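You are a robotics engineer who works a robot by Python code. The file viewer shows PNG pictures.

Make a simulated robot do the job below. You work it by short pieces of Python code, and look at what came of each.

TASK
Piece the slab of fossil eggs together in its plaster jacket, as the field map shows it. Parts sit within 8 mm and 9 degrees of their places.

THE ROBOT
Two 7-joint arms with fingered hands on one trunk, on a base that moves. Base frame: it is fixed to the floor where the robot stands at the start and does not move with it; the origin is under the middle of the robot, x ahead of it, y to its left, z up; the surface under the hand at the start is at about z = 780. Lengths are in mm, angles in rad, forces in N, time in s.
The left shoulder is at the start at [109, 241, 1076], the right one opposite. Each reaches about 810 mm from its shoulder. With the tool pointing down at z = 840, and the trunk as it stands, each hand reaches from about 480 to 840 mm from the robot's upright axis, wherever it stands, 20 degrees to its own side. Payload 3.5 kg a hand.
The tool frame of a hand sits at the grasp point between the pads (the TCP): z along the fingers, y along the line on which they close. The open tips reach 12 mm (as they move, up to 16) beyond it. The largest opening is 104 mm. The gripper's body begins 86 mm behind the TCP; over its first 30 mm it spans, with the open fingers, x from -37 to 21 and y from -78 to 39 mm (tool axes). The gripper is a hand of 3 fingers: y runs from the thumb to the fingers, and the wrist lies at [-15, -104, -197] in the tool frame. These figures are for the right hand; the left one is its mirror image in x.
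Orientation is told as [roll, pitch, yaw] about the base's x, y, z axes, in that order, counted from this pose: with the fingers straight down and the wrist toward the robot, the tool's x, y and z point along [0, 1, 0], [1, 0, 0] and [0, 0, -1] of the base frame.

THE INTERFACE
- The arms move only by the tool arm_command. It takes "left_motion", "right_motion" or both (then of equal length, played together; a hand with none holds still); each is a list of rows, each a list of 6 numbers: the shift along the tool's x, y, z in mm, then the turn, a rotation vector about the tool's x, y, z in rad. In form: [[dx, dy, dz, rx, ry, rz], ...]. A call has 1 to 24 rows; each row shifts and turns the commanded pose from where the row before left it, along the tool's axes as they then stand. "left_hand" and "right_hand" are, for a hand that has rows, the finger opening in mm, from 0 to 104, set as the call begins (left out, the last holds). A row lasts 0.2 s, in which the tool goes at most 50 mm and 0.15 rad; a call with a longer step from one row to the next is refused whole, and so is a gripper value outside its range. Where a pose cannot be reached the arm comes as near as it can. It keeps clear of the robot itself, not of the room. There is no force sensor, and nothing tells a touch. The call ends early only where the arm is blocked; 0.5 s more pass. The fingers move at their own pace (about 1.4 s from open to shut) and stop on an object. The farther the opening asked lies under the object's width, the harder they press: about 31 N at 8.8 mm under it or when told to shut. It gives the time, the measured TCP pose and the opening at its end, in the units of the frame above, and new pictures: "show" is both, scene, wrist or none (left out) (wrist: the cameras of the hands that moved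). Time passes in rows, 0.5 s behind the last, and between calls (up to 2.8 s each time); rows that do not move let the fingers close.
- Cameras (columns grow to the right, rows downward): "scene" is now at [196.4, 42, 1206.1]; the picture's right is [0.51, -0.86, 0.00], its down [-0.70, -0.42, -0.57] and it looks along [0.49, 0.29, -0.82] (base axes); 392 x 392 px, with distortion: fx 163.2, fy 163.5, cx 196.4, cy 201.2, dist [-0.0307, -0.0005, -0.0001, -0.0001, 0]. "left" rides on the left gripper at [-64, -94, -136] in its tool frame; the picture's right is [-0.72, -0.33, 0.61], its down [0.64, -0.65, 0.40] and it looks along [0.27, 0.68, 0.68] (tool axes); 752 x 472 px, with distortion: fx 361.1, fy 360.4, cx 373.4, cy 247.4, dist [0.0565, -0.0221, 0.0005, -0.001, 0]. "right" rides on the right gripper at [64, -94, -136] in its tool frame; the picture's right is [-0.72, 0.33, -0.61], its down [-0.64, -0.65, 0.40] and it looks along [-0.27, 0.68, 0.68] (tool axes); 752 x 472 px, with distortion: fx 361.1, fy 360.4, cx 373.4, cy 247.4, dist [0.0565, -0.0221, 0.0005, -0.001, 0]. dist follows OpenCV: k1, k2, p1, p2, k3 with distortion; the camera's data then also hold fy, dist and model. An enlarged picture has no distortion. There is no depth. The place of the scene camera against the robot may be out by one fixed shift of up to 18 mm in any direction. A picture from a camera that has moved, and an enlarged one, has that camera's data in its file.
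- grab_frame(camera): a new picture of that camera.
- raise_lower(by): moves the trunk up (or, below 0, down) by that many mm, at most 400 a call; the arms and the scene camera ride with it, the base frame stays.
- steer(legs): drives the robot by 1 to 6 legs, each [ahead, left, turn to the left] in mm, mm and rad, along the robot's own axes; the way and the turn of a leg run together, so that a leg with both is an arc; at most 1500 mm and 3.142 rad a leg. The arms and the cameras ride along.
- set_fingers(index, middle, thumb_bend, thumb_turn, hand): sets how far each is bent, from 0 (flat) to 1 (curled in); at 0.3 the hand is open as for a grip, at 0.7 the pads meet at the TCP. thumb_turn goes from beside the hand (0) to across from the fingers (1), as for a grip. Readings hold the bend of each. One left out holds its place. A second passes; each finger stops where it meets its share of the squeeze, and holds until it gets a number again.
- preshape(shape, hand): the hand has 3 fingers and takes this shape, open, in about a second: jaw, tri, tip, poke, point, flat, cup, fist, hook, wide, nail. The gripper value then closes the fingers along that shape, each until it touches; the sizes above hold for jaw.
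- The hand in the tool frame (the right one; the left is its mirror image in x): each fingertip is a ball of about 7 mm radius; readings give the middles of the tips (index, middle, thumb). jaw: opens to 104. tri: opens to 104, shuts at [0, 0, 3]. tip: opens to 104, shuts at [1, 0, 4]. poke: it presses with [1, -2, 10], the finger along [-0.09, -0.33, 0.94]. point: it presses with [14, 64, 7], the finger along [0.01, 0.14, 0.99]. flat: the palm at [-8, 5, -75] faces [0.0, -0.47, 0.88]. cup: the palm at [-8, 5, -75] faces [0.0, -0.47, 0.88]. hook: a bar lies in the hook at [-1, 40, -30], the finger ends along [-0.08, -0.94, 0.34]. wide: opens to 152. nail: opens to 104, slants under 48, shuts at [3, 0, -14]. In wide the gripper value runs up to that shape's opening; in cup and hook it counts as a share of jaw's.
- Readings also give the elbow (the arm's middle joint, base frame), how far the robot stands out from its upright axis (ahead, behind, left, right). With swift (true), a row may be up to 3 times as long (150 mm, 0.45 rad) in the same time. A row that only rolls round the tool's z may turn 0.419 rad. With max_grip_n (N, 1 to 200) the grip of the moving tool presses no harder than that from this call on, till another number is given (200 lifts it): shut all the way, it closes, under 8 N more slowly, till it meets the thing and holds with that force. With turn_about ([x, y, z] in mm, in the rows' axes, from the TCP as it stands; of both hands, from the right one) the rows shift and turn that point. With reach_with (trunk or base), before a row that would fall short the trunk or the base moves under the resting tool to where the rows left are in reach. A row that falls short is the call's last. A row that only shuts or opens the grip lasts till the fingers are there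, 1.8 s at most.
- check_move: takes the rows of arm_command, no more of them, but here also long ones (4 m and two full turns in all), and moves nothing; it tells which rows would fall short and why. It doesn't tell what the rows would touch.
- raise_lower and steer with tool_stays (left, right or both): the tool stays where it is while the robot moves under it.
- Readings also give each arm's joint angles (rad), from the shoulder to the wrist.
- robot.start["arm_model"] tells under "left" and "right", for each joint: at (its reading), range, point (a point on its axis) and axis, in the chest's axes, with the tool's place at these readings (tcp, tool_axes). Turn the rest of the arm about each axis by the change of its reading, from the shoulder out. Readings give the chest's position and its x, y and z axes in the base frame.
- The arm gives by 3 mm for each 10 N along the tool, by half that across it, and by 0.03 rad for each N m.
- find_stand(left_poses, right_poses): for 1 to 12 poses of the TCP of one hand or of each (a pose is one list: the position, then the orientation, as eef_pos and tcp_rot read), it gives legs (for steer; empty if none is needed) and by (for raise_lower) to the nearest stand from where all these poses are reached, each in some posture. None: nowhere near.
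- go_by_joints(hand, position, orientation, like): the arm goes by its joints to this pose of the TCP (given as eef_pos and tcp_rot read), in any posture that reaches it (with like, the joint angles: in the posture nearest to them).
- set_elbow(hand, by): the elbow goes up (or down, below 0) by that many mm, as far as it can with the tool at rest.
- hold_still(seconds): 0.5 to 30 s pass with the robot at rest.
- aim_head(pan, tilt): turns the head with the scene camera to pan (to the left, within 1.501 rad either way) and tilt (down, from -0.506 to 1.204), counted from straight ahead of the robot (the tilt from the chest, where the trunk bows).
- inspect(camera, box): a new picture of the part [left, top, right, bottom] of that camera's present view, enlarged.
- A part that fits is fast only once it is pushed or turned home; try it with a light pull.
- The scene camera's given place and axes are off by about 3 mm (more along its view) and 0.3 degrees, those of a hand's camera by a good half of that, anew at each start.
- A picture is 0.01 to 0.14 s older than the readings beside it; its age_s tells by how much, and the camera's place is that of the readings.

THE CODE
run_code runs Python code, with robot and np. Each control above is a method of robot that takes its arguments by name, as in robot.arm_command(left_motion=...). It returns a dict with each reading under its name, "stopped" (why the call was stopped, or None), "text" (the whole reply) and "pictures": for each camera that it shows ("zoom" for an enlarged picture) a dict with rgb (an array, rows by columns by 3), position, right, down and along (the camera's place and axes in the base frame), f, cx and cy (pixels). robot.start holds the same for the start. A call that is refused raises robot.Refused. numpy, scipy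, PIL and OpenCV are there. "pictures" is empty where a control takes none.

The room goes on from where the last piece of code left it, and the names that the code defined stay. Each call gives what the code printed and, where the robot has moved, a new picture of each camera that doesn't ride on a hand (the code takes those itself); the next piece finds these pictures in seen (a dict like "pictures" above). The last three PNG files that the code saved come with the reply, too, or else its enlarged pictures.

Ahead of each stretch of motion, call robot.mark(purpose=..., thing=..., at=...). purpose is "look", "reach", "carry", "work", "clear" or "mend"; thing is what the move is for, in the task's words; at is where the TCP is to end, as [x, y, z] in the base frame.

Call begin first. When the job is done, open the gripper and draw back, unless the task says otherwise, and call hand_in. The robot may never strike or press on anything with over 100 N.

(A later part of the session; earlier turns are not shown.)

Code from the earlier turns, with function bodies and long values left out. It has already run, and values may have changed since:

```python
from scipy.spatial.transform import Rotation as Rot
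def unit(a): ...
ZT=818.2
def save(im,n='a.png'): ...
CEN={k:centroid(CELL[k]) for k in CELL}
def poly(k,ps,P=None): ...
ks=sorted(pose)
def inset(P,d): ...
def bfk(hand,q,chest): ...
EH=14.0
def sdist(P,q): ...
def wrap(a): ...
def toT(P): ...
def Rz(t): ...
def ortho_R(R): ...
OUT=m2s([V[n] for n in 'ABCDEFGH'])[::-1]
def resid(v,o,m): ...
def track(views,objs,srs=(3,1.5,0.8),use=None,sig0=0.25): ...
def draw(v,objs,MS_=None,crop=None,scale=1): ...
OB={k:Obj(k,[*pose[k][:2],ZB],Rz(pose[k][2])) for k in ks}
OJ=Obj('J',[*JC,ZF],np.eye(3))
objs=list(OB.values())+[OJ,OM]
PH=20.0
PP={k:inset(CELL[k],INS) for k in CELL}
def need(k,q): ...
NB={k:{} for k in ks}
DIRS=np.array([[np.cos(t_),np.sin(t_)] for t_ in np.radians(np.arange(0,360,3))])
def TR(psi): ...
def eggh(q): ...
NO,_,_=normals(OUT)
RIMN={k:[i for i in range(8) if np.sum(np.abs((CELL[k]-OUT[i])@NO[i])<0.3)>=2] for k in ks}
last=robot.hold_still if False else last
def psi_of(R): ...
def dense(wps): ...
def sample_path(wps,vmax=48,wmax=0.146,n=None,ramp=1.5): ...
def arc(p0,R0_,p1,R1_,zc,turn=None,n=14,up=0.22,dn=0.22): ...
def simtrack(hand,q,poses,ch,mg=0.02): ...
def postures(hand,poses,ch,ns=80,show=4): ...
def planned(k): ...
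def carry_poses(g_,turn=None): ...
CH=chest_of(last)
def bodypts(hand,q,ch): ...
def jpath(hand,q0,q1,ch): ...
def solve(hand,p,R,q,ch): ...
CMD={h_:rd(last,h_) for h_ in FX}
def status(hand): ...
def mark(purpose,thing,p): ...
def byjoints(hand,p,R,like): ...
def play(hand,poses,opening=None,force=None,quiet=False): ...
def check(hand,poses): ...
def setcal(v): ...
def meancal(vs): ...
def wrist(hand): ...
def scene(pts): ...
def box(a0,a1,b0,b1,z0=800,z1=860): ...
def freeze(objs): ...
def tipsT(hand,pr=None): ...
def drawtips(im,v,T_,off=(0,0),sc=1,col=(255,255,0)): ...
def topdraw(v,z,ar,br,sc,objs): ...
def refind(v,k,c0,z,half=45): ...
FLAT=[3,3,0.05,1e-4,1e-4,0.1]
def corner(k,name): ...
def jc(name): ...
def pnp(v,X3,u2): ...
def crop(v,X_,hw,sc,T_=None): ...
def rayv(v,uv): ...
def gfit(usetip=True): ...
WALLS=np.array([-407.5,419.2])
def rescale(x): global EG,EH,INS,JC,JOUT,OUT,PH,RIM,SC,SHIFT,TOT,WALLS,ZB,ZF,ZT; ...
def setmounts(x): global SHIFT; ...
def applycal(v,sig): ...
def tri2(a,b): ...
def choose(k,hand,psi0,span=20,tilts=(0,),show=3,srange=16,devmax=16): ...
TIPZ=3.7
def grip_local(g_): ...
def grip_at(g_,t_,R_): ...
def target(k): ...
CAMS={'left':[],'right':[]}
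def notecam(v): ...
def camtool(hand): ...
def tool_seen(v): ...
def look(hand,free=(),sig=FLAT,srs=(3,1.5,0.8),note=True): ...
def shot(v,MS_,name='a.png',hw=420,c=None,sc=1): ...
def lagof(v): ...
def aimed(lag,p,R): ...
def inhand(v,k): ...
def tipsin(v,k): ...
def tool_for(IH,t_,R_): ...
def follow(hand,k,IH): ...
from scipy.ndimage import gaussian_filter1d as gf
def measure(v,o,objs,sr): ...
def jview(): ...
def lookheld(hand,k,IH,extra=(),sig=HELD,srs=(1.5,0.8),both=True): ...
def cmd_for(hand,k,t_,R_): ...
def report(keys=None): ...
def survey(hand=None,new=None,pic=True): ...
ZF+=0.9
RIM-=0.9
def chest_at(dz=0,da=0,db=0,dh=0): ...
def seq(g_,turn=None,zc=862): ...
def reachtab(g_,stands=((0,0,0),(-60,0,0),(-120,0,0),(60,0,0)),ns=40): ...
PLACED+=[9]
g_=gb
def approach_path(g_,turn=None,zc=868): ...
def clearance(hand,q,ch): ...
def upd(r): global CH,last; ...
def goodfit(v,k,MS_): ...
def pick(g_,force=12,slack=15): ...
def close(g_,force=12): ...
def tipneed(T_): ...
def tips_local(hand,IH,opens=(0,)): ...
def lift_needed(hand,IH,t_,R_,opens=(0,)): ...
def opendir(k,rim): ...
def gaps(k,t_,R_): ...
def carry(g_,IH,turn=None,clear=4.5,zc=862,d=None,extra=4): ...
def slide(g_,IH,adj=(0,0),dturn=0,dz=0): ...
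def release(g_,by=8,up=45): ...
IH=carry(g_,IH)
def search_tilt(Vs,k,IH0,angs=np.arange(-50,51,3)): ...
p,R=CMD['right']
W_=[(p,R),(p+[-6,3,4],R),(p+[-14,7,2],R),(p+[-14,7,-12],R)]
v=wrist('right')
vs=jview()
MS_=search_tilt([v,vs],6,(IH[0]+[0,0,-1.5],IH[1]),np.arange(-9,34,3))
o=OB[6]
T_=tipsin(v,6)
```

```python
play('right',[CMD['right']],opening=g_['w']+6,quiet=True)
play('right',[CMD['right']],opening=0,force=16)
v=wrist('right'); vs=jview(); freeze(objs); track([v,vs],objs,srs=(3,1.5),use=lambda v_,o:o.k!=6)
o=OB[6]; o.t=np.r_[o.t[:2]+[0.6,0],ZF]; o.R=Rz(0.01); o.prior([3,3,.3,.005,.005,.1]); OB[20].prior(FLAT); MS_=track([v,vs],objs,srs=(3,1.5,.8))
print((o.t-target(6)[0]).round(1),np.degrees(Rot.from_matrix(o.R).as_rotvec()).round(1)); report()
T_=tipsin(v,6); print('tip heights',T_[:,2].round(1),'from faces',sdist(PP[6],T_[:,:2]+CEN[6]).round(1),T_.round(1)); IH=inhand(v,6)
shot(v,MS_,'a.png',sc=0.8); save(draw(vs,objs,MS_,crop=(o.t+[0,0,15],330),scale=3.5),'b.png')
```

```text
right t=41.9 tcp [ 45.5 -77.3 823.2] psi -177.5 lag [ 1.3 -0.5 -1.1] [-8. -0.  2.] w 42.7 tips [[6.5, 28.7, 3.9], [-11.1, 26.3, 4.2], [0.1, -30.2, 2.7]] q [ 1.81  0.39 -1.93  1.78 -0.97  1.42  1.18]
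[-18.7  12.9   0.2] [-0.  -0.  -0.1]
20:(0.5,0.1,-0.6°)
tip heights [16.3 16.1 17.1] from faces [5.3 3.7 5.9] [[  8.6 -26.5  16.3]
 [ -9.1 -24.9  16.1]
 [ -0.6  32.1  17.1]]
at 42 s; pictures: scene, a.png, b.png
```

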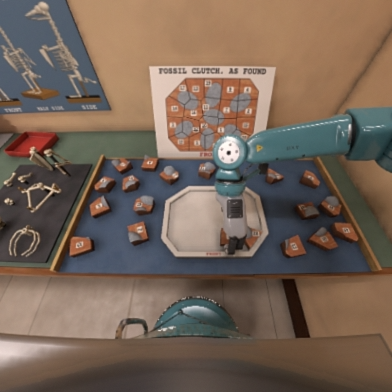

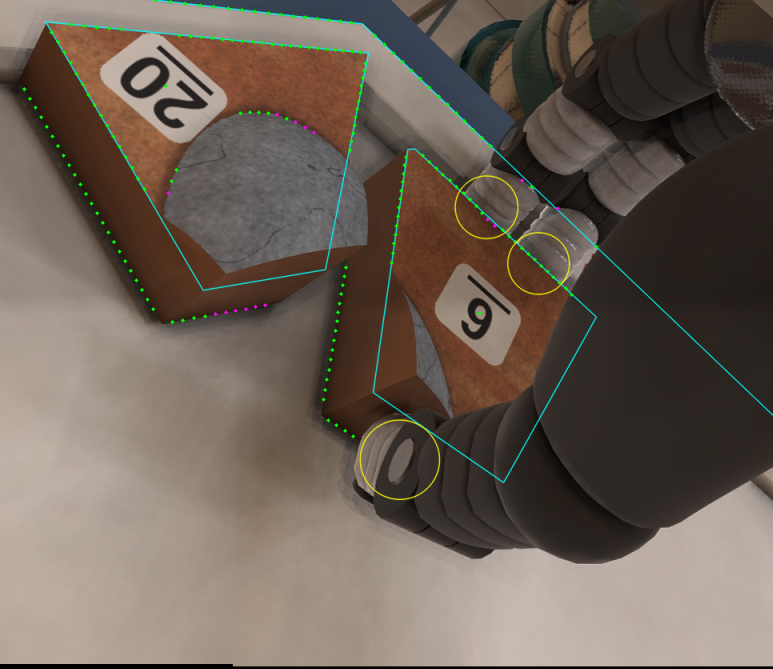

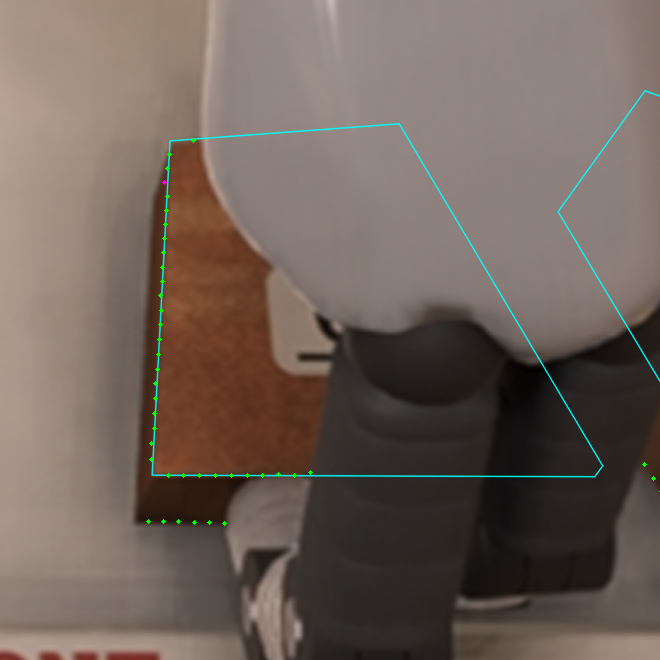

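```python
def slide(g_,IH,adj=(0,0),dturn=0,dz=0):
    k=g_['k']; hand=g_['hand']; t_,R_=target(k); t_=t_+np.r_[adj,0]; R_=Rz(np.radians(dturn))@R_; drop=max(0.8,lift_needed(hand,IH,t_,R_,(0,2,4,6)))+dz
    rel=OB[k].t-t_; W_=[CMD[hand]]
    for s_ in(0.7,0.4,0.15,0):
        z=drop+(rel[2]-drop)*s_*0.7; xy=rel[:2]*s_
        z=max(z,lift_needed(hand,IH,t_+np.r_[xy,0],R_),1.8*(s_>0))
        if s_>0 and gaps(k,t_+np.r_[xy,0],R_).get('rim',9)<0: z=max(z,min(rel[2],RIM+1.5))
        W_.append(cmd_for(hand,k,t_+np.r_[xy,z],R_))
    print('release height %.1f'%drop); play(hand,sample_path(W_,vmax=5,ramp=1))
    v,MS_,IH=lookheld(hand,k,IH,extra=[j for j in NB[k] if j in PLACED]); print('gaps',gaps(k,OB[k].t,OB[k].R),'fingers clear by %.1f'%(1-lift_needed(hand,IH,OB[k].t,OB[k].R,(0,2,4,6))))
    return IH
mark('carry','piece 6',tool_for(IH,*target(6))[0])
IH=slide(g_,IH,adj=(0.3,0))
```

```text
release height 0.8
right t=43.5 tcp [ 64.1 -91.2 823.7] psi -177.5 lag [ 0.9 -1.4 -1.2] [-9. -0. -0.] w 41.2 tips [[6.1, 26.6, 3.6], [-12.4, 27.0, 4.1], [-0.1, -28.7, 2.8]] q [ 1.82  0.46 -1.95  1.87 -1.    1.4   1.2 ]
held 6: slip [-0.2 -0.1  0.1 -0.1  0.4  0.2] n40/42 n33/36 sd [0.17 0.13 0.14] [0.31 0.34 0.22] | from target [-0.1 -0.7  0.7] [-0.   0.5  0.1] cam sd [0.18 0.3  0.28]
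   nb 20 moved [0. 0. 0.] n [93, 15]
gaps {20: 0.8, 'rim': -0.0} fingers clear by 2.5
at 44 s; pictures: scene, a.png, b.png
```

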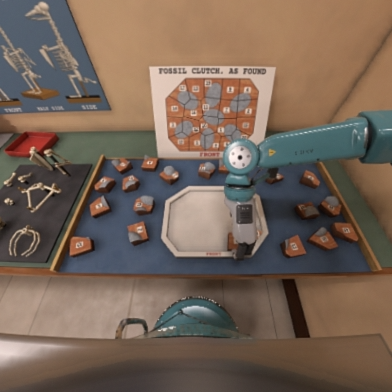

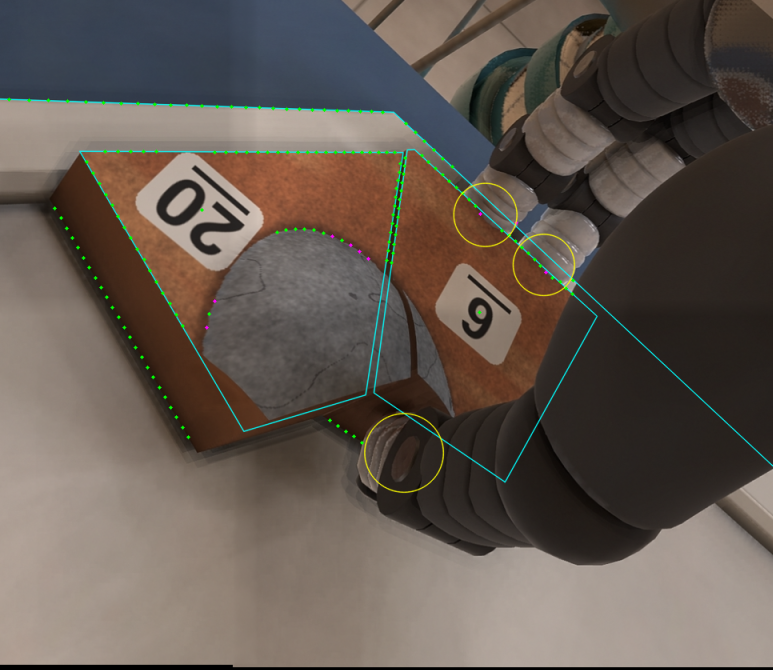

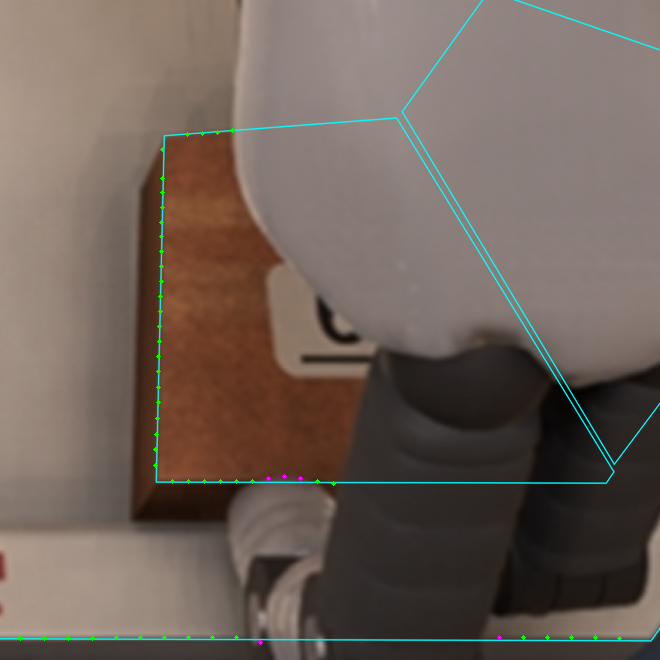

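```python
Vs,MS_=release(g_)
g_=choose(1,'left',-90,show=2)
P=seq(g_,zc=878); cand=postures('left',P,CH,ns=150,show=6)
```

```text
20:(0.5,0.1,-0.6°) 6:(0.2,-0.1,-0.1°)
free fit of 6 [ 0.3 -0.2  0.2] [-0.2 -0.2 -0. ] sd [0.13 0.12 0.13] [49, 73]
gaps {20: 0.4, 'rim': 0.0}
k1 left psi -89.0 pick 50 s 6 dev [ 3.  3. -5.] mg 6.9 w 56.9 tilt 0 zf 13.5 zt 13.5 drop 0.0 room 17.4 cost 2.7
k1 left psi -87.5 pick 52 s 5 dev [ 2.  2. -7.] mg 6.8 w 57.1 tilt 0 zf 13.5 zt 13.5 drop 0.0 room 17.4 cost 2.8
  margin 0.34 [ 1.82  0.19 -1.86  1.47  1.11 -1.67  2.19] -> [ 1.94  0.14 -1.94  1.81  1.58 -0.56  0.11] elbow [[-322.0, -35.0, 1123.0], [-308.0, -36.0, 1156.0]]
  margin 0.10 [ 1.55  0.21 -1.49  1.47  0.78 -1.9   2.02] -> [ 1.64  0.2  -1.62  1.81  1.38 -0.88  0.07] elbow [[-329.0, -42.0, 1052.0], [-325.0, -38.0, 1075.0]]
  margin 0.05 [ 2.22 -0.08 -2.47  1.47 -1.49  1.16 -0.85] -> [ 2.4  -0.19 -2.43  1.8  -2.47 -0.14 -1.7 ] elbow [[-250.0, -56.0, 1225.0], [-217.0, -85.0, 1270.0]]
at 46 s; pictures: scene, b.png, a.png
```

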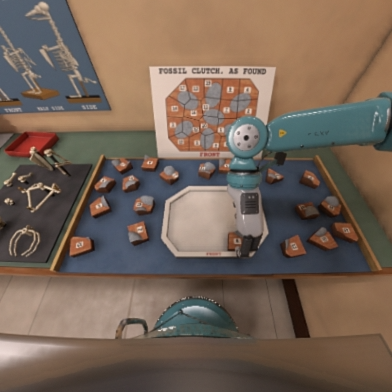

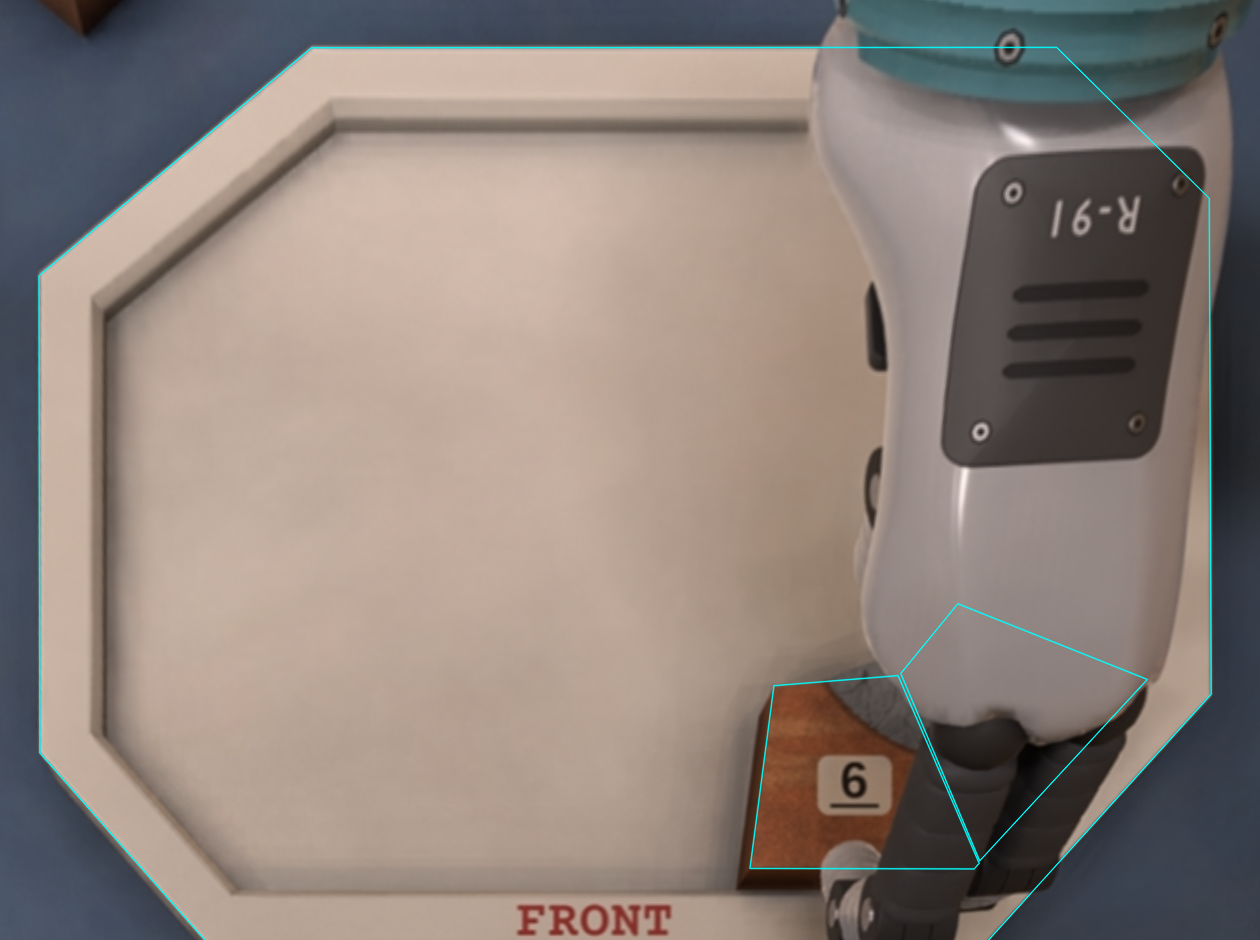

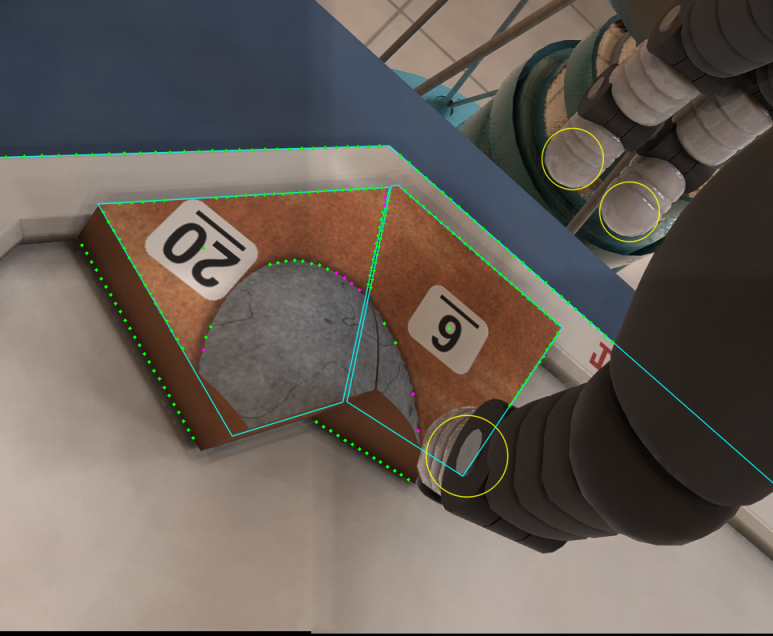

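```python
def arc(p0,R0_,p1,R1_,zc,turn=None,n=40):
    """straight up to zc-14, over at zc, straight down"""
    d=wrap(psi_of(R1_)-psi_of(R0_)) if turn is None else turn
    rest=Rot.from_matrix(Rz(-d)@R1_@R0_.T).as_rotvec(); w_=[(p0,R0_)]
    z0=max(p0[2],zc-14); z1=max(p1[2],zc-14); L=max(np.linalg.norm(p1[:2]-p0[:2]),abs(d)*60,1); f=min(0.5,45/L)
    if z0>p0[2]+0.5: w_.append((np.r_[p0[:2],z0],R0_))
    for s_ in ((1-np.cos(np.linspace(0,np.pi,n+1)))/2)[1:]:
        z=z0+(z1-z0)*s_; u=min(1,s_/f,(1-s_)/f); z=z+max(0,zc-z)*np.sqrt(max(0,1-(1-u)**2))
        w_.append((np.r_[p0[:2]+(p1[:2]-p0[:2])*s_,z],Rz(d*s_)@Rot.from_rotvec(rest*s_).as_matrix()@R0_))
    if z1>p1[2]+0.5: w_.append((p1,R1_))
    return w_
def flow(wps,vmax=48,wmax=0.146,v0=11,gain=0.33,n=None):
    P,R=dense(wps); dp=np.linalg.norm(np.diff(P,axis=0),axis=1); dr=np.linalg.norm(Rot.from_matrix(R[1:]@R[:-1].transpose(0,2,1)).as_rotvec(),axis=1)
    e=np.maximum(dp,dr*vmax/wmax); s_=np.cumsum(e)-e/2; vv=np.minimum(vmax,v0+gain*np.minimum(s_,e.sum()-s_)); c=np.r_[0,np.cumsum(e/vv+1e-9)]
    N=n or int(np.ceil(c[-1]/0.985)); f=np.interp(np.arange(1,N+1)/N*c[-1],c,np.arange(len(c))); out=[]
    for x in f:
        i=min(int(x),len(P)-2); a_=x-i; out.append((P[i]*(1-a_)+P[i+1]*a_,ortho_R(R[i]*(1-a_)+R[i+1]*a_)))
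    return out
def pathclear(hand,poses,k=None,IH=None,opening=None,start=None):
    P=[start or CMD[hand]]+list(poses); pts=[]
    T_=np.array(last[hand+'_fingertips'],float)
    if opening is not None: T_=np.vstack([T_,np.c_[T_[:,0],np.array([1,1,-1])*(opening/2+7),T_[:,2]]])
    loc=np.vstack([T_+[0,0,7]]+[T_+[7*np.cos(a_),7*np.sin(a_),3] for a_ in np.arange(0,6.28,0.785)])
    if k:
        Q=PP[k]-CEN[k]; q=np.vstack([np.linspace(Q[i],Q[(i+1)%len(Q)],12) for i in range(len(Q))]); loc=np.vstack([loc,np.c_[q,np.zeros(len(q))]@IH[1].T+IH[0]])
    Xs=np.array([loc@R.T+p for p,R in P]); Xs=np.concatenate([Xs[:-1,None]+(Xs[1:,None]-Xs[:-1,None])*np.linspace(0,1,8,endpoint=False)[None,:,None,None]]).reshape(-1,len(loc),3)
    Xs=np.concatenate([np.repeat(Xs[:1],8,0),Xs,np.repeat((loc@P[-1][1].T+P[-1][0])[None],8,0)]); Xs=gf(Xs,4,axis=0,mode='nearest')
    worst=[]
    for j in ks:
        if j==k: continue
        q=(Xs-OB[j].t)@OB[j].R; near=(np.linalg.norm(q[...,:2],axis=-1)<60)&(q[...,2]<55)
        if not near.any(): continue
        q=q[near]; d=sdist(PP[j],q[:,:2]+CEN[j]); top=PH+np.max([eggh(q[:,:2]+CEN[j]+o_) for o_ in([0,0],[5,0],[-5,0],[0,5],[0,-5])],0); worst.append((round(float(np.maximum(d,q[:,2]-top).min()),1),j))
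    q=Xs-OJ.t; d=np.abs(sdist(OUT,q[...,:2])-9.5)-7; worst.append((round(float(np.maximum(d,q[...,2]-RIM).min()),1),'rim'))
    d=np.minimum(WALLS[1]-Xs[...,0],Xs[...,0]-WALLS[0]); worst.append((round(float(np.maximum(d,Xs[...,2]-812).min()),1),'wall'))
    return sorted(worst,key=lambda x:x[0])[:3]
def zcarry(g_): return ZF+PH+EH+6+min(g_['zf'],g_['zt'])+TIPZ+14+abs(g_['zf']-g_['zt'])/2
def seq(g_,turn=None,zc=None):
    k=g_['k']; a=grip_at(g_,OB[k].t,OB[k].R); t_,R_=target(k); b=grip_at(g_,t_+[0,0,g_['drop']],R_)
    return [(a[0]+[0,0,45],a[1]),a]+sample_path(arc(*a,*b,zcarry(g_),turn),ramp=0)+[(b[0]+[0,0,40],b[1])]
def hover(g_):
    k=g_['k']; pg,Rg=grip_at(g_,OB[k].t,OB[k].R); return (np.r_[pg[:2],max(pg[2]+22,ZT+EH+11+7)],Rg)
def approach_path(g_,turn=None,zc=872): return flow(arc(*CMD[g_['hand']],*hover(g_),zc,turn),v0=16,gain=0.5)
def carry(g_,IH,turn=None,clear=5,d=None,extra=4,go=True):
    k=g_['k']; hand=g_['hand']; t_,R_=target(k); drop=max(0.6,lift_needed(hand,IH,t_,R_,(0,2,4,6)))
    d_,op=opendir(k,drop<6)
    if op<0.3 and drop<6: d_,op=opendir(k,False)
    if d is not None: d_=unit(np.array(d,float))
    off=np.r_[d_*min(clear/max(op,0.1),13),0]
    hgt=max(drop,RIM+1,max(lift_needed(hand,IH,t_+off*s_+[x,y,0],R_) for s_ in(0.5,1) for x in(-1.5,1.5) for y in(-1.5,1.5)))+extra
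    print('drop %.1f'%drop,'open %.2f'%op,'off',off.round(1),'first stop %.1f'%hgt,'gaps there',gaps(k,t_+off,R_),'at target',gaps(k,t_,R_))
    e=tool_for(IH,t_+off+[0,0,hgt],R_); P=flow(arc(*CMD[hand],*e,zcarry(g_),turn))
    res=check(hand,P+[tool_for(IH,t_+[0,0,drop],R_)]); pc=pathclear(hand,P,k,IH); print(len(P),'rows; clear',pc)
    if 'every row' not in res: raise RuntimeError(res)
    if pc[0][0]<2.8: raise RuntimeError('path too near')
    if not go: return IH
    mark('carry','piece %d'%k,tool_for(IH,t_+[0,0,drop],R_)[0]); play(hand,P)
    v,MS_,IH=lookheld(hand,k,IH,extra=[j for j in NB[k] if j in PLACED]); print('gaps',gaps(k,OB[k].t,OB[k].R))
    return IH
parkR=(np.array([300,10,900.]),TR(np.radians(80)))
PR=flow(arc(*CMD['right'],*parkR,890),v0=20,gain=0.6); print(len(PR),check('right',PR),pathclear('right',PR))
ok,mm,Q=simtrack('right',[last['right_joint angles']],PR,CH); print(ok,mm,clearance('right',Q[:,0],CH))
hv=hover(g_); pH=hv[0]+[0,0,60]; q,ok=solve('left',pH,hv[1],cand[0],CH); print(q.round(2),ok,jpath('left',last['left_joint angles'],q,CH))
print(toT(bfk('left',np.linspace(last['left_joint angles'],q,8),CH)[0]).round(0).tolist())
```

```text
14 every row is in reach [(20.3, 6), (20.5, 20), (42.8, 'rim')]
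[ True] [0.5367575] {'table': 23.0, 'board': 259.0, 'back': 378.0, 'wall': 21.0}
[ 1.91  0.2  -1.81  1.5   1.18 -1.73  2.15] True {'table': 22.0, 'board': 109.0, 'back': 259.0, 'wall': 552.0}
[[-485.0, -63.0, 1070.0], [-435.0, -17.0, 1028.0], [-362.0, 26.0, 997.0], [-277.0, 57.0, 975.0], [-197.0, 73.0, 953.0], [-140.0, 84.0, 927.0], [-122.0, 106.0, 902.0], [-145.0, 152.0, 903.0]]
at 46 s; pictures: scene
```

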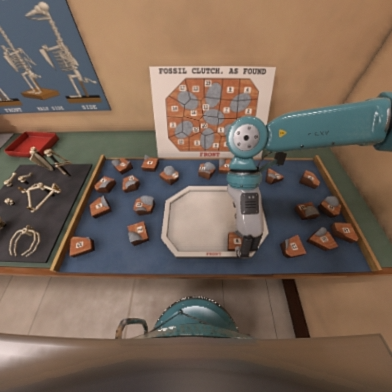

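```python
parkR=(np.array([265,20,905.]),TR(np.radians(80)))
mark('clear','piece 6',parkR[0]); play('right',flow(arc(*CMD['right'],*parkR,890),v0=20,gain=0.6))
pH=hv[0]+[0,0,80]; q,ok=solve('left',pH,hv[1],cand[0],CH); print(jpath('left',last['left_joint angles'],q,CH))
mark('reach','piece 1',grip_at(g_,OB[1].t,OB[1].R)[0])
byjoints('left',pH,hv[1],q); print(check('left',seq(g_)))
play('left',flow([CMD['left'],hv],v0=16,gain=0.5),opening=g_['w']+15)
v,MS_=look('left',[1]); shot(v,MS_,sc=0.8); print([c[0].round(1) for c in CAMS['left']])
```

```text
right t=48.8 tcp [264.4  21.  902.9] psi 80.3 lag [-0.6  1.  -2.1] [-5. -3.  6.] w 53.5 tips [[6.3, 34.1, 4.4], [-12.7, 33.8, 5.0], [-0.1, -35.9, 2.1]] q [ 2.06  1.33 -1.95  1.84 -0.98  1.09  2.06]
{'table': 40.0, 'board': 119.0, 'back': 259.0, 'wall': 552.0}
left t=53.4 tcp [-145.8  150.4  923.7] psi 50.4 lag [-0.9 -1.7  1.1] [ 2. -2.  3.] w 103.5 tips [[-5.5, 58.0, 2.7], [11.0, 58.7, 4.4], [-0.1, -59.5, 1.1]] q [ 1.95  0.21 -1.81  1.5   1.22 -1.74  2.13]
every row is in reach
left t=54.8 tcp [-145.8  151.5  842.9] psi 50.4 lag [-0.9 -0.6  0.3] [ 2. -2.  3.] w 73.3 tips [[-6.3, 42.1, 4.5], [11.5, 43.1, 3.7], [0.0, -42.7, 4.0]] q [ 1.82  0.18 -1.89  1.47  1.12 -1.64  2.21]
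seen tcp-read [ 0.7 -0.5  0.4] [-0.  0. -1.] cam sd [0.2  0.29 0.28] | 1: d[-0.2 -0.4 -0.  -0.  -0.  -0.1] n87/96
[array([ -62.1,  -91.1, -134.7]), array([ -62.1,  -92.9, -135.3])]
at 55 s; pictures: scene, a.png
```

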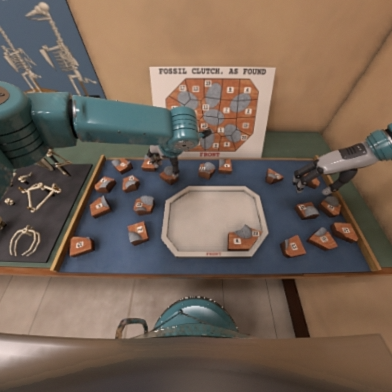

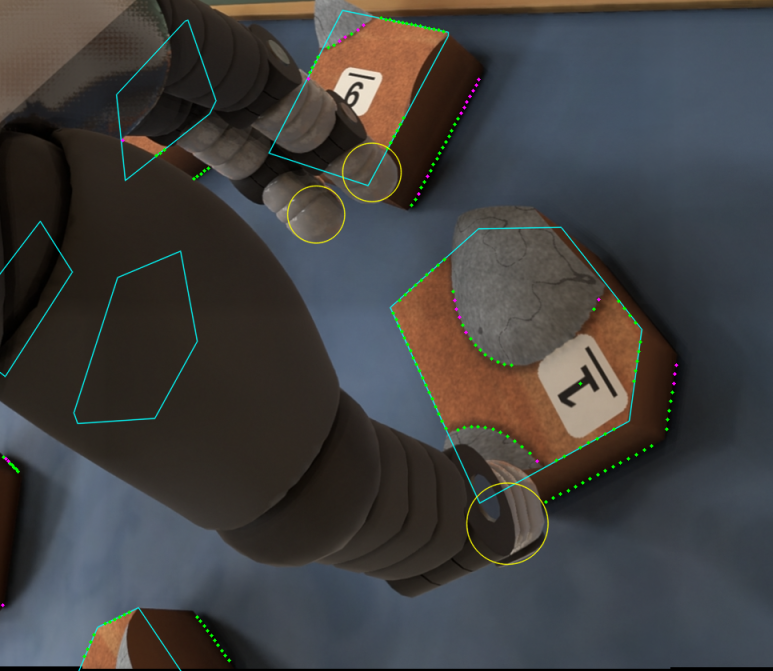

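```python
IH=pick(g_,force=18)
IH=carry(g_,IH)
```

```text
seen tcp-read [ 0.5 -0.3  0.2] [-0.  0. -1.] cam sd [0.19 0.28 0.27] | 1: d[ 0.  0. -0. -0. -0.  0.] n89/96
seen tcp-read [-0.4 -0.1 -0.3] [-0. -0.  0.] cam sd [0.42 0.48 0.57] | 1: d[ 0.   0.1 -0.  -0.  -0.  -0.1] n70/87
off [-0.1  0.8 -1.5] tips over foot [11.5 11.9 12.9]
left t=57.7 tcp [-144.6  152.7  806. ] psi 49.8 lag [ 0.   0.  -0.7] [ 4. -3. -1.] w 50.4 tips [[-5.3, 31.0, 3.7], [10.4, 30.3, 2.8], [-0.4, -36.1, 3.4]] q [ 1.75  0.16 -1.92  1.42  1.06 -1.59  2.22]
seen tcp-read [-0.3 -0.2 -0.2] [-0. -1. -0.] cam sd [0.4  0.47 0.53] | 1: d[ 1.9 -1.4 -0.1  0.  -0.1  1. ] n77/86
tip heights [12.1 13.  12.5] from faces [4.2 4.7 5.4]
drop 18.4 open 0.91 off [-2.5  4.9  0. ] first stop 22.4 gaps there {20: 5.6, 6: 5.5} at target {20: 0.6, 6: 0.4}
23 rows; clear [(5.0, 20), (5.5, 6), (39.4, 'rim')]
left t=62.8 tcp [ 58.  -28.5 841.9] psi -90.1 lag [-0.7 -0.   0. ] [1. 1. 2.] w 49.2 tips [[-4.4, 29.8, 4.5], [11.0, 29.1, 3.5], [-0.4, -36.1, 3.4]] q [ 1.87  0.14 -1.94  1.76  1.57 -0.56  0.04]
held 1: slip [-0.7 -0.3 -0.4  0.6 -0.2  0.1] n59/71 n59/82 sd [0.16 0.17 0.21] [0.31 0.26 0.14] | from target [-3.3  4.6 20.8] [ 0.8 -0.3  0.3] cam sd [0.1  0.12 0.11]
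   nb 6 moved [0.1 0.  0. ] n [102, 71]
   nb 20 moved [0.1 0.  0. ] n [70, 61]
gaps {20: 6.0, 6: 5.2}
at 63 s; pictures: scene, a.png, b.png
```

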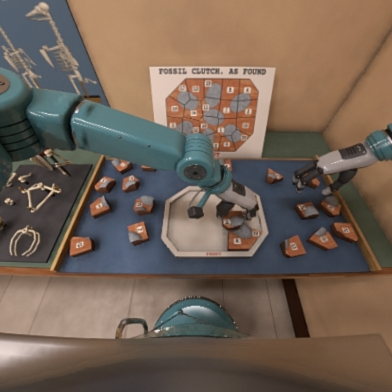

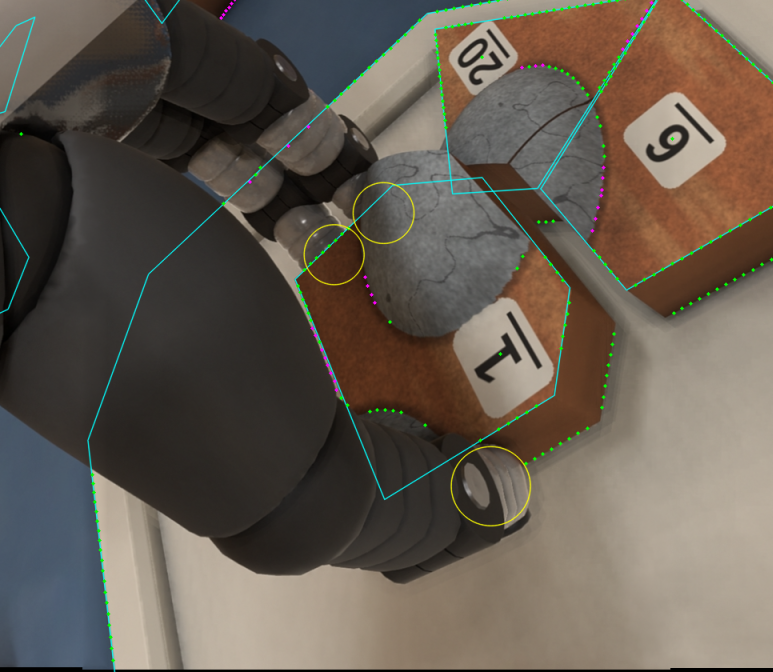

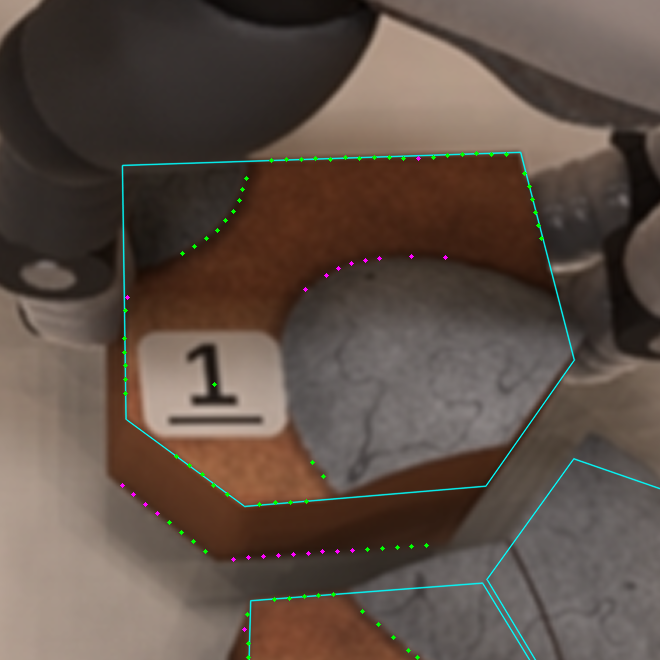

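```python
gx_=np.arange(-9,9.01,0.75); DISC=np.array([(x,y) for x in gx_ for y in gx_]); DR=np.linalg.norm(DISC,axis=1)
def tipneed(T_):
    rad=np.tile([7.3,7.3,8.3],len(T_)//3); nd=np.full(len(T_),ZF+8.); cap=7*np.sqrt(np.clip(1-(DR[None]/rad[:,None])**2,0,None)); cap=np.where(DR[None]<=rad[:,None],cap,-1e3)
    for j in PLACED:
        q=((T_-OB[j].t)@OB[j].R)[:,:2]+CEN[j]
        if sdist(PP[j],q).min()>9: continue
        q=q[:,None]+DISC[None]; hh=np.where(sdist(PP[j],q)<0,PH+eggh(q),-1e3); nd=np.maximum(nd,ZF+(hh+cap).max(1)+1.0)
    q=((T_-OJ.t)@OJ.R)[:,None,:2]+DISC[None]; d=sdist(OUT,q); hh=np.where((d>0.6)&(d<16.2),np.minimum(RIM,RIM-4.5+(d-0.6)*4.5/2.7),-1e3)
    return np.maximum(nd,ZF+(hh+cap).max(1)+0.6)
t_,R_=target(1)
for op_ in (0,2,4,6):
    T_=tips_local('left',IH,(op_,))@R_.T+t_; print(op_,sdist(poly(20,OB[20].ps(),PP[20]),T_[:,:2]).round(1),(tipneed(T_)-T_[:,2]).round(1))
```

```text
0 [ 8.6 23.8 58. ] [-3.6 -4.4 -4.9]
2 [ 9.2 24.  59.7] [-3.6 -4.4 -4.9]
4 [10.  24.4 61.4] [-3.6 -4.4 -4.9]
6 [10.7 24.9 63.2] [-3.6 -4.4 -5. ]
at 63 s; pictures: none, as the robot has not moved
```

```python
IH=slide(g_,IH,adj=(0.2,-0.2))
```

```text
release height 0.8
left t=64.5 tcp [ 61.7 -32.1 820.6] psi -90.1 lag [-0.6  0.9 -1.2] [-1.  5.  6.] w 49.2 tips [[-4.4, 29.8, 4.5], [11.0, 29.1, 3.5], [-0.4, -36.1, 3.4]] q [ 1.83  0.11 -1.96  1.73  1.55 -0.55  0.04]
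held 1: slip [-0.3  0.2  0.1  0.4  0.3  0. ] n66/73 n47/62 sd [0.15 0.16 0.22] [0.31 0.25 0.14] | from target [-0.1 -0.5  0.4] [0.3 0.5 0.4] cam sd [0.1  0.11 0.1 ]
   nb 6 moved [ 0. -0. -0.] n [99, 68]
   nb 20 moved [ 0. -0.  0.] n [66, 62]
gaps {20: 0.3, 6: -0.1} fingers clear by 4.8
at 65 s; pictures: scene, a.png, b.png
```

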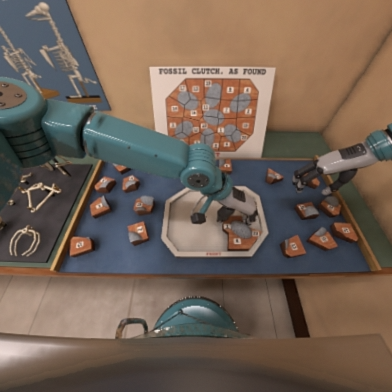

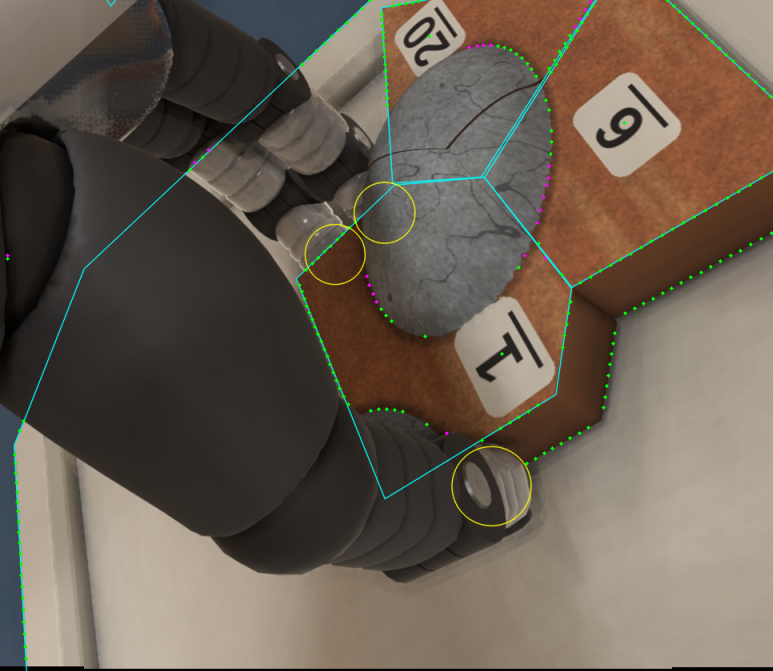

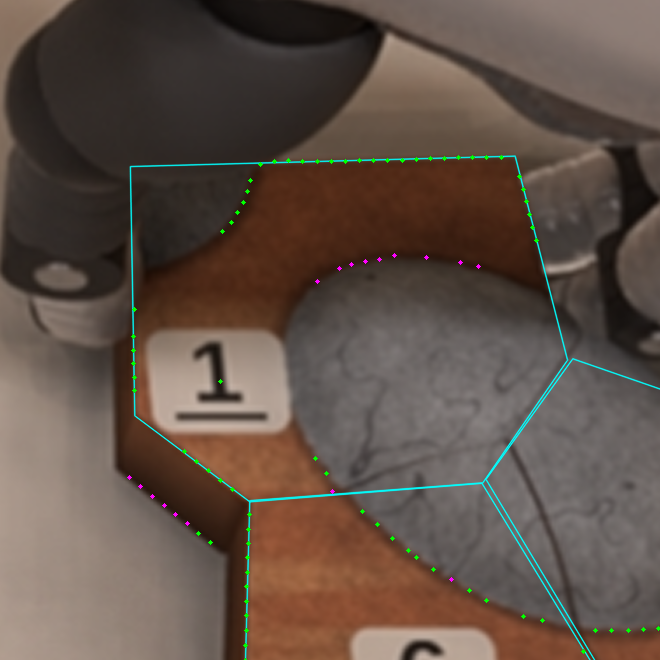

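```python
Vs,MS_=release(g_,by=7)
g_=choose(7,'left',-90,show=2)
def plan_rows(g_,turn=None,tcarry=None):
    hand=g_['hand']; A_=approach_path(g_,turn); S_=seq(g_,tcarry)[1:]
    print(len(A_),'rows:',check(hand,A_+S_),pathclear(hand,A_,opening=g_['w']+15))
    ok,mm,Q=simtrack(hand,[last[hand+'_joint angles']],A_+S_,CH); print(' my model',ok,mm.round(2),clearance(hand,Q[:,0],CH)); return A_
A_=plan_rows(g_)
```

```text
20:(0.5,-0.0,-0.7°) 6:(0.2,-0.2,-0.1°) 1:(-0.3,-0.7,0.2°)
free fit of 1 [-0.3 -0.7 -0. ] [-0.3  0.2  0.2] sd [0.15 0.19 0.29] [76, 96]
gaps {20: 0.3, 6: -0.2}
k7 left psi -92.0 pick 47 s -3 dev [ 6.  6. -6.] mg 10.5 w 55.1 tilt 0 zf 13.5 zt 13.5 drop 0.0 room 28.8 cost 1.9
k7 left psi -92.0 pick 47 s -2 dev [ 6.  6. -6.] mg 11.5 w 55.0 tilt 0 zf 13.5 zt 13.5 drop 0.0 room 28.5 cost 1.9
19 rows: every row is in reach [(11.2, 7), (22.1, 1), (26.0, 12)]
 my model [ True] [0.47] {'table': -54.0, 'board': 65.0, 'back': 197.0, 'wall': 416.0}
at 67 s; pictures: scene, b.png, a.png
```

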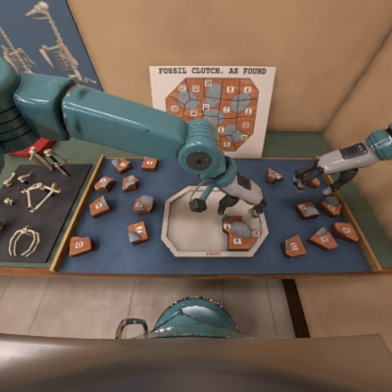

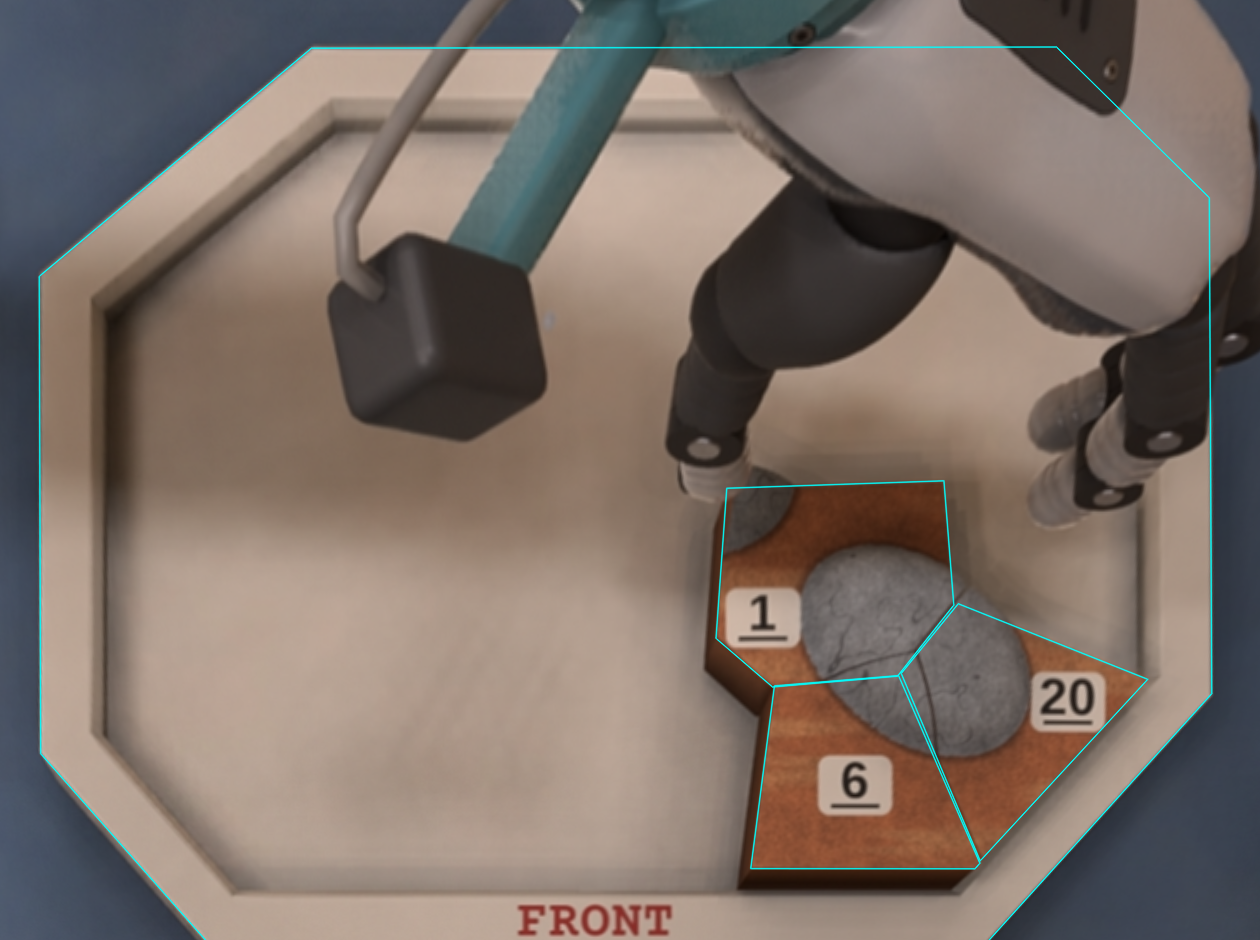

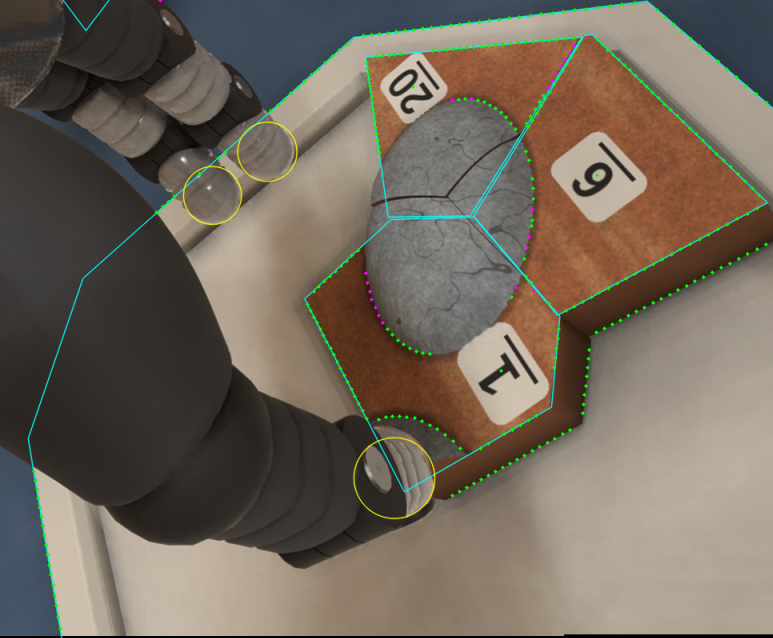

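```python
def fetch(g_,A_,force=18,turn=None,**kw):
    k=g_['k']; mark('reach','piece %d'%k,grip_at(g_,OB[k].t,OB[k].R)[0]); play(g_['hand'],A_,opening=g_['w']+min(15,2*g_['room']+8))
    global IH
    IH=pick(g_,force=force); IH=carry(g_,IH,turn,**kw); return IH
IH=fetch(g_,A_)
```

```text
left t=70.9 tcp [-323.6  210.1  842.7] psi 46.9 lag [-0.1 -0.6  0.1] [-2. -1. -1.] w 70.7 tips [[-5.6, 42.2, 4.3], [10.8, 41.2, 4.1], [0.0, -43.0, 2.9]] q [ 1.86  0.57 -1.97  1.44  1.03 -1.34  1.84]
seen tcp-read [ 0.6  0.2 -0.9] [ 2.  2. -1.] cam sd [0.38 0.46 0.31] | 7: d[-0.1  0.2 -0.  -0.  -0.   0.2] n87/106
seen tcp-read [ 0.8 -0.4 -0.4] [-0.  3.  1.] cam sd [0.28 0.36 0.27] | 7: d[ 0.  -0.  -0.  -0.  -0.   0.1] n71/85
off [0.3 0.4 0.7] tips over foot [13.5 13.8 15. ]
left t=73.7 tcp [-324.2  211.5  808.4] psi 47.3 lag [-0.2  0.2  0.3] [-1. -1.  0.] w 48.7 tips [[-6.3, 32.3, 4.1], [11.7, 31.1, 4.4], [-0.2, -32.3, 3.7]] q [ 1.82  0.55 -2.02  1.4   1.01 -1.29  1.89]
seen tcp-read [ 0.7 -0.4 -0.5] [-1.  2.  0.] cam sd [0.3  0.42 0.28] | 7: d[ 0.7 -0.4 -0.  -0.1 -0.1  0.2] n63/78
tip heights [13.8 13.5 14.1] from faces [4.2 4.8 4.4]
drop 0.6 open 1.00 off [-0.3  5.   0. ] first stop 12.6 gaps there {1: 6.1} at target {1: 1.1}
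23 rows; clear [(6.1, 1), (42.5, 'rim'), (48.5, 'wall')]
left t=78.8 tcp [ 58.6  10.4 833.7] psi -92.1 lag [ 0.2 -0.2 -0.5] [-3. -3.  0.] w 47.7 tips [[-6.3, 32.8, 4.2], [11.7, 31.1, 4.4], [-0.2, -32.3, 3.7]] q [ 1.79  0.14 -1.87  1.58  1.76 -0.64 -0.28]
held 7: slip [-0.1 -0.5 -0.5 -0.6  0.9  0.2] n68/76 n55/64 sd [0.19 0.14 0.2 ] [0.23 0.37 0.25] | from target [ 0.1  4.5 11.7] [-0.9  0.8  0.3] cam sd [0.06 0.1  0.08]
   nb 1 moved [ 0. -0.  0.] n [98, 78]
gaps {1: 5.6}
at 79 s; pictures: scene, a.png, b.png
```

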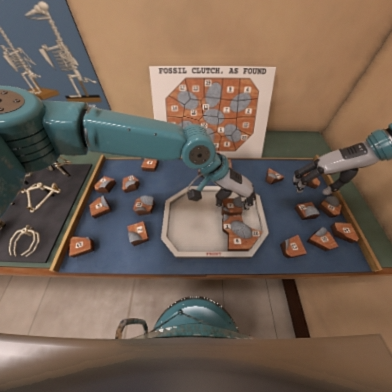

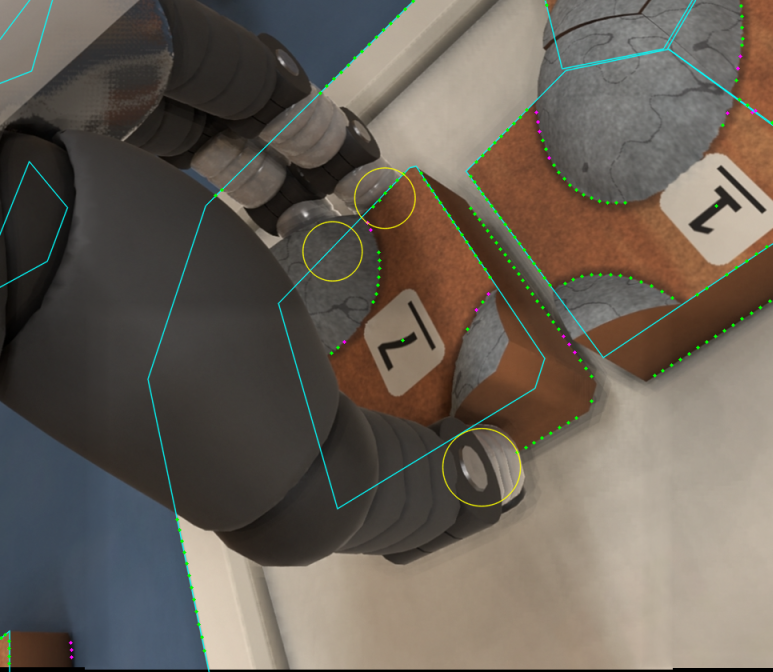

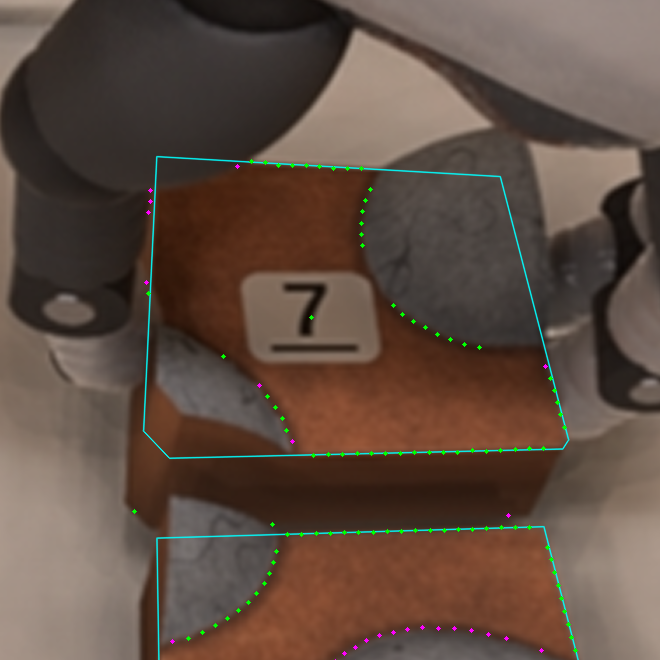

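```python
def okrelease(g_,tol=1.3):
    k=g_['k']; o=OB[k]; t_,R_=target(k); e=(o.t-t_)[:2]; r=np.degrees(Rot.from_matrix(o.R@R_.T).as_rotvec())
    if np.linalg.norm(e-ADJ)>tol or np.abs(r).max()>2.5: raise RuntimeError('not at its place: %s %s'%(e.round(1),r.round(1)))
ADJ=np.array([-0.3,-0.7]); IH=slide(g_,IH,adj=ADJ); okrelease(g_)
Vs,MS_=release(g_,by=7)
g_=choose(9,'left',-90,show=2)
d=wrap(-OB[9].ps()[2]); print(np.degrees(d)); A_=plan_rows(g_,np.radians(172),d if d<0 else d-2*np.pi)
```

```text
release height 0.8
left t=80.0 tcp [ 58.1   5.2 822.1] psi -92.1 lag [ 0.2  0.  -1.2] [-4.  3.  5.] w 47.7 tips [[-6.3, 32.8, 4.2], [11.7, 31.1, 4.4], [-0.2, -32.3, 3.7]] q [ 1.78  0.14 -1.9   1.61  1.7  -0.6  -0.23]
held 7: slip [-0.1 -0.1 -0.1 -0.7  0.6  0.2] n44/48 n45/53 sd [0.19 0.16 0.2 ] [0.29 0.36 0.27] | from target [-0.7 -0.8  0. ] [-0.8  0.8  0.5] cam sd [0.06 0.1  0.08]
   nb 1 moved [0. 0. 0.] n [98, 72]
gaps {1: 0.3} fingers clear by 7.2
20:(0.5,-0.0,-0.7°) 6:(0.2,-0.2,-0.0°) 1:(-0.3,-0.7,0.1°) 7:(-1.0,-0.7,0.3°)
free fit of 7 [-1.3 -0.8 -0. ] [-0.5  1.   0.5] sd [0.19 0.18 0.23] [64, 79]
gaps {1: 0.5}
k9 left psi -93.5 pick 80 s -3 dev [ 2.  2. -1.] mg 16.9 w 49.5 tilt 0 zf 13.5 zt 13.5 drop 0.0 room 55.4 cost 0.6
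k9 left psi -93.5 pick 80 s -2 dev [ 2.  2. -1.] mg 17.9 w 49.5 tilt 0 zf 13.5 zt 13.5 drop 0.0 room 54.4 cost 0.6
-173.69951945921733
24 rows: every row is in reach [(12.7, 9), (18.7, 7), (23.7, 1)]
 my model [ True] [0.33] {'table': -54.0, 'board': 40.0, 'back': 163.0, 'wall': 414.0}
at 82 s; pictures: scene, b.png, a.png
```

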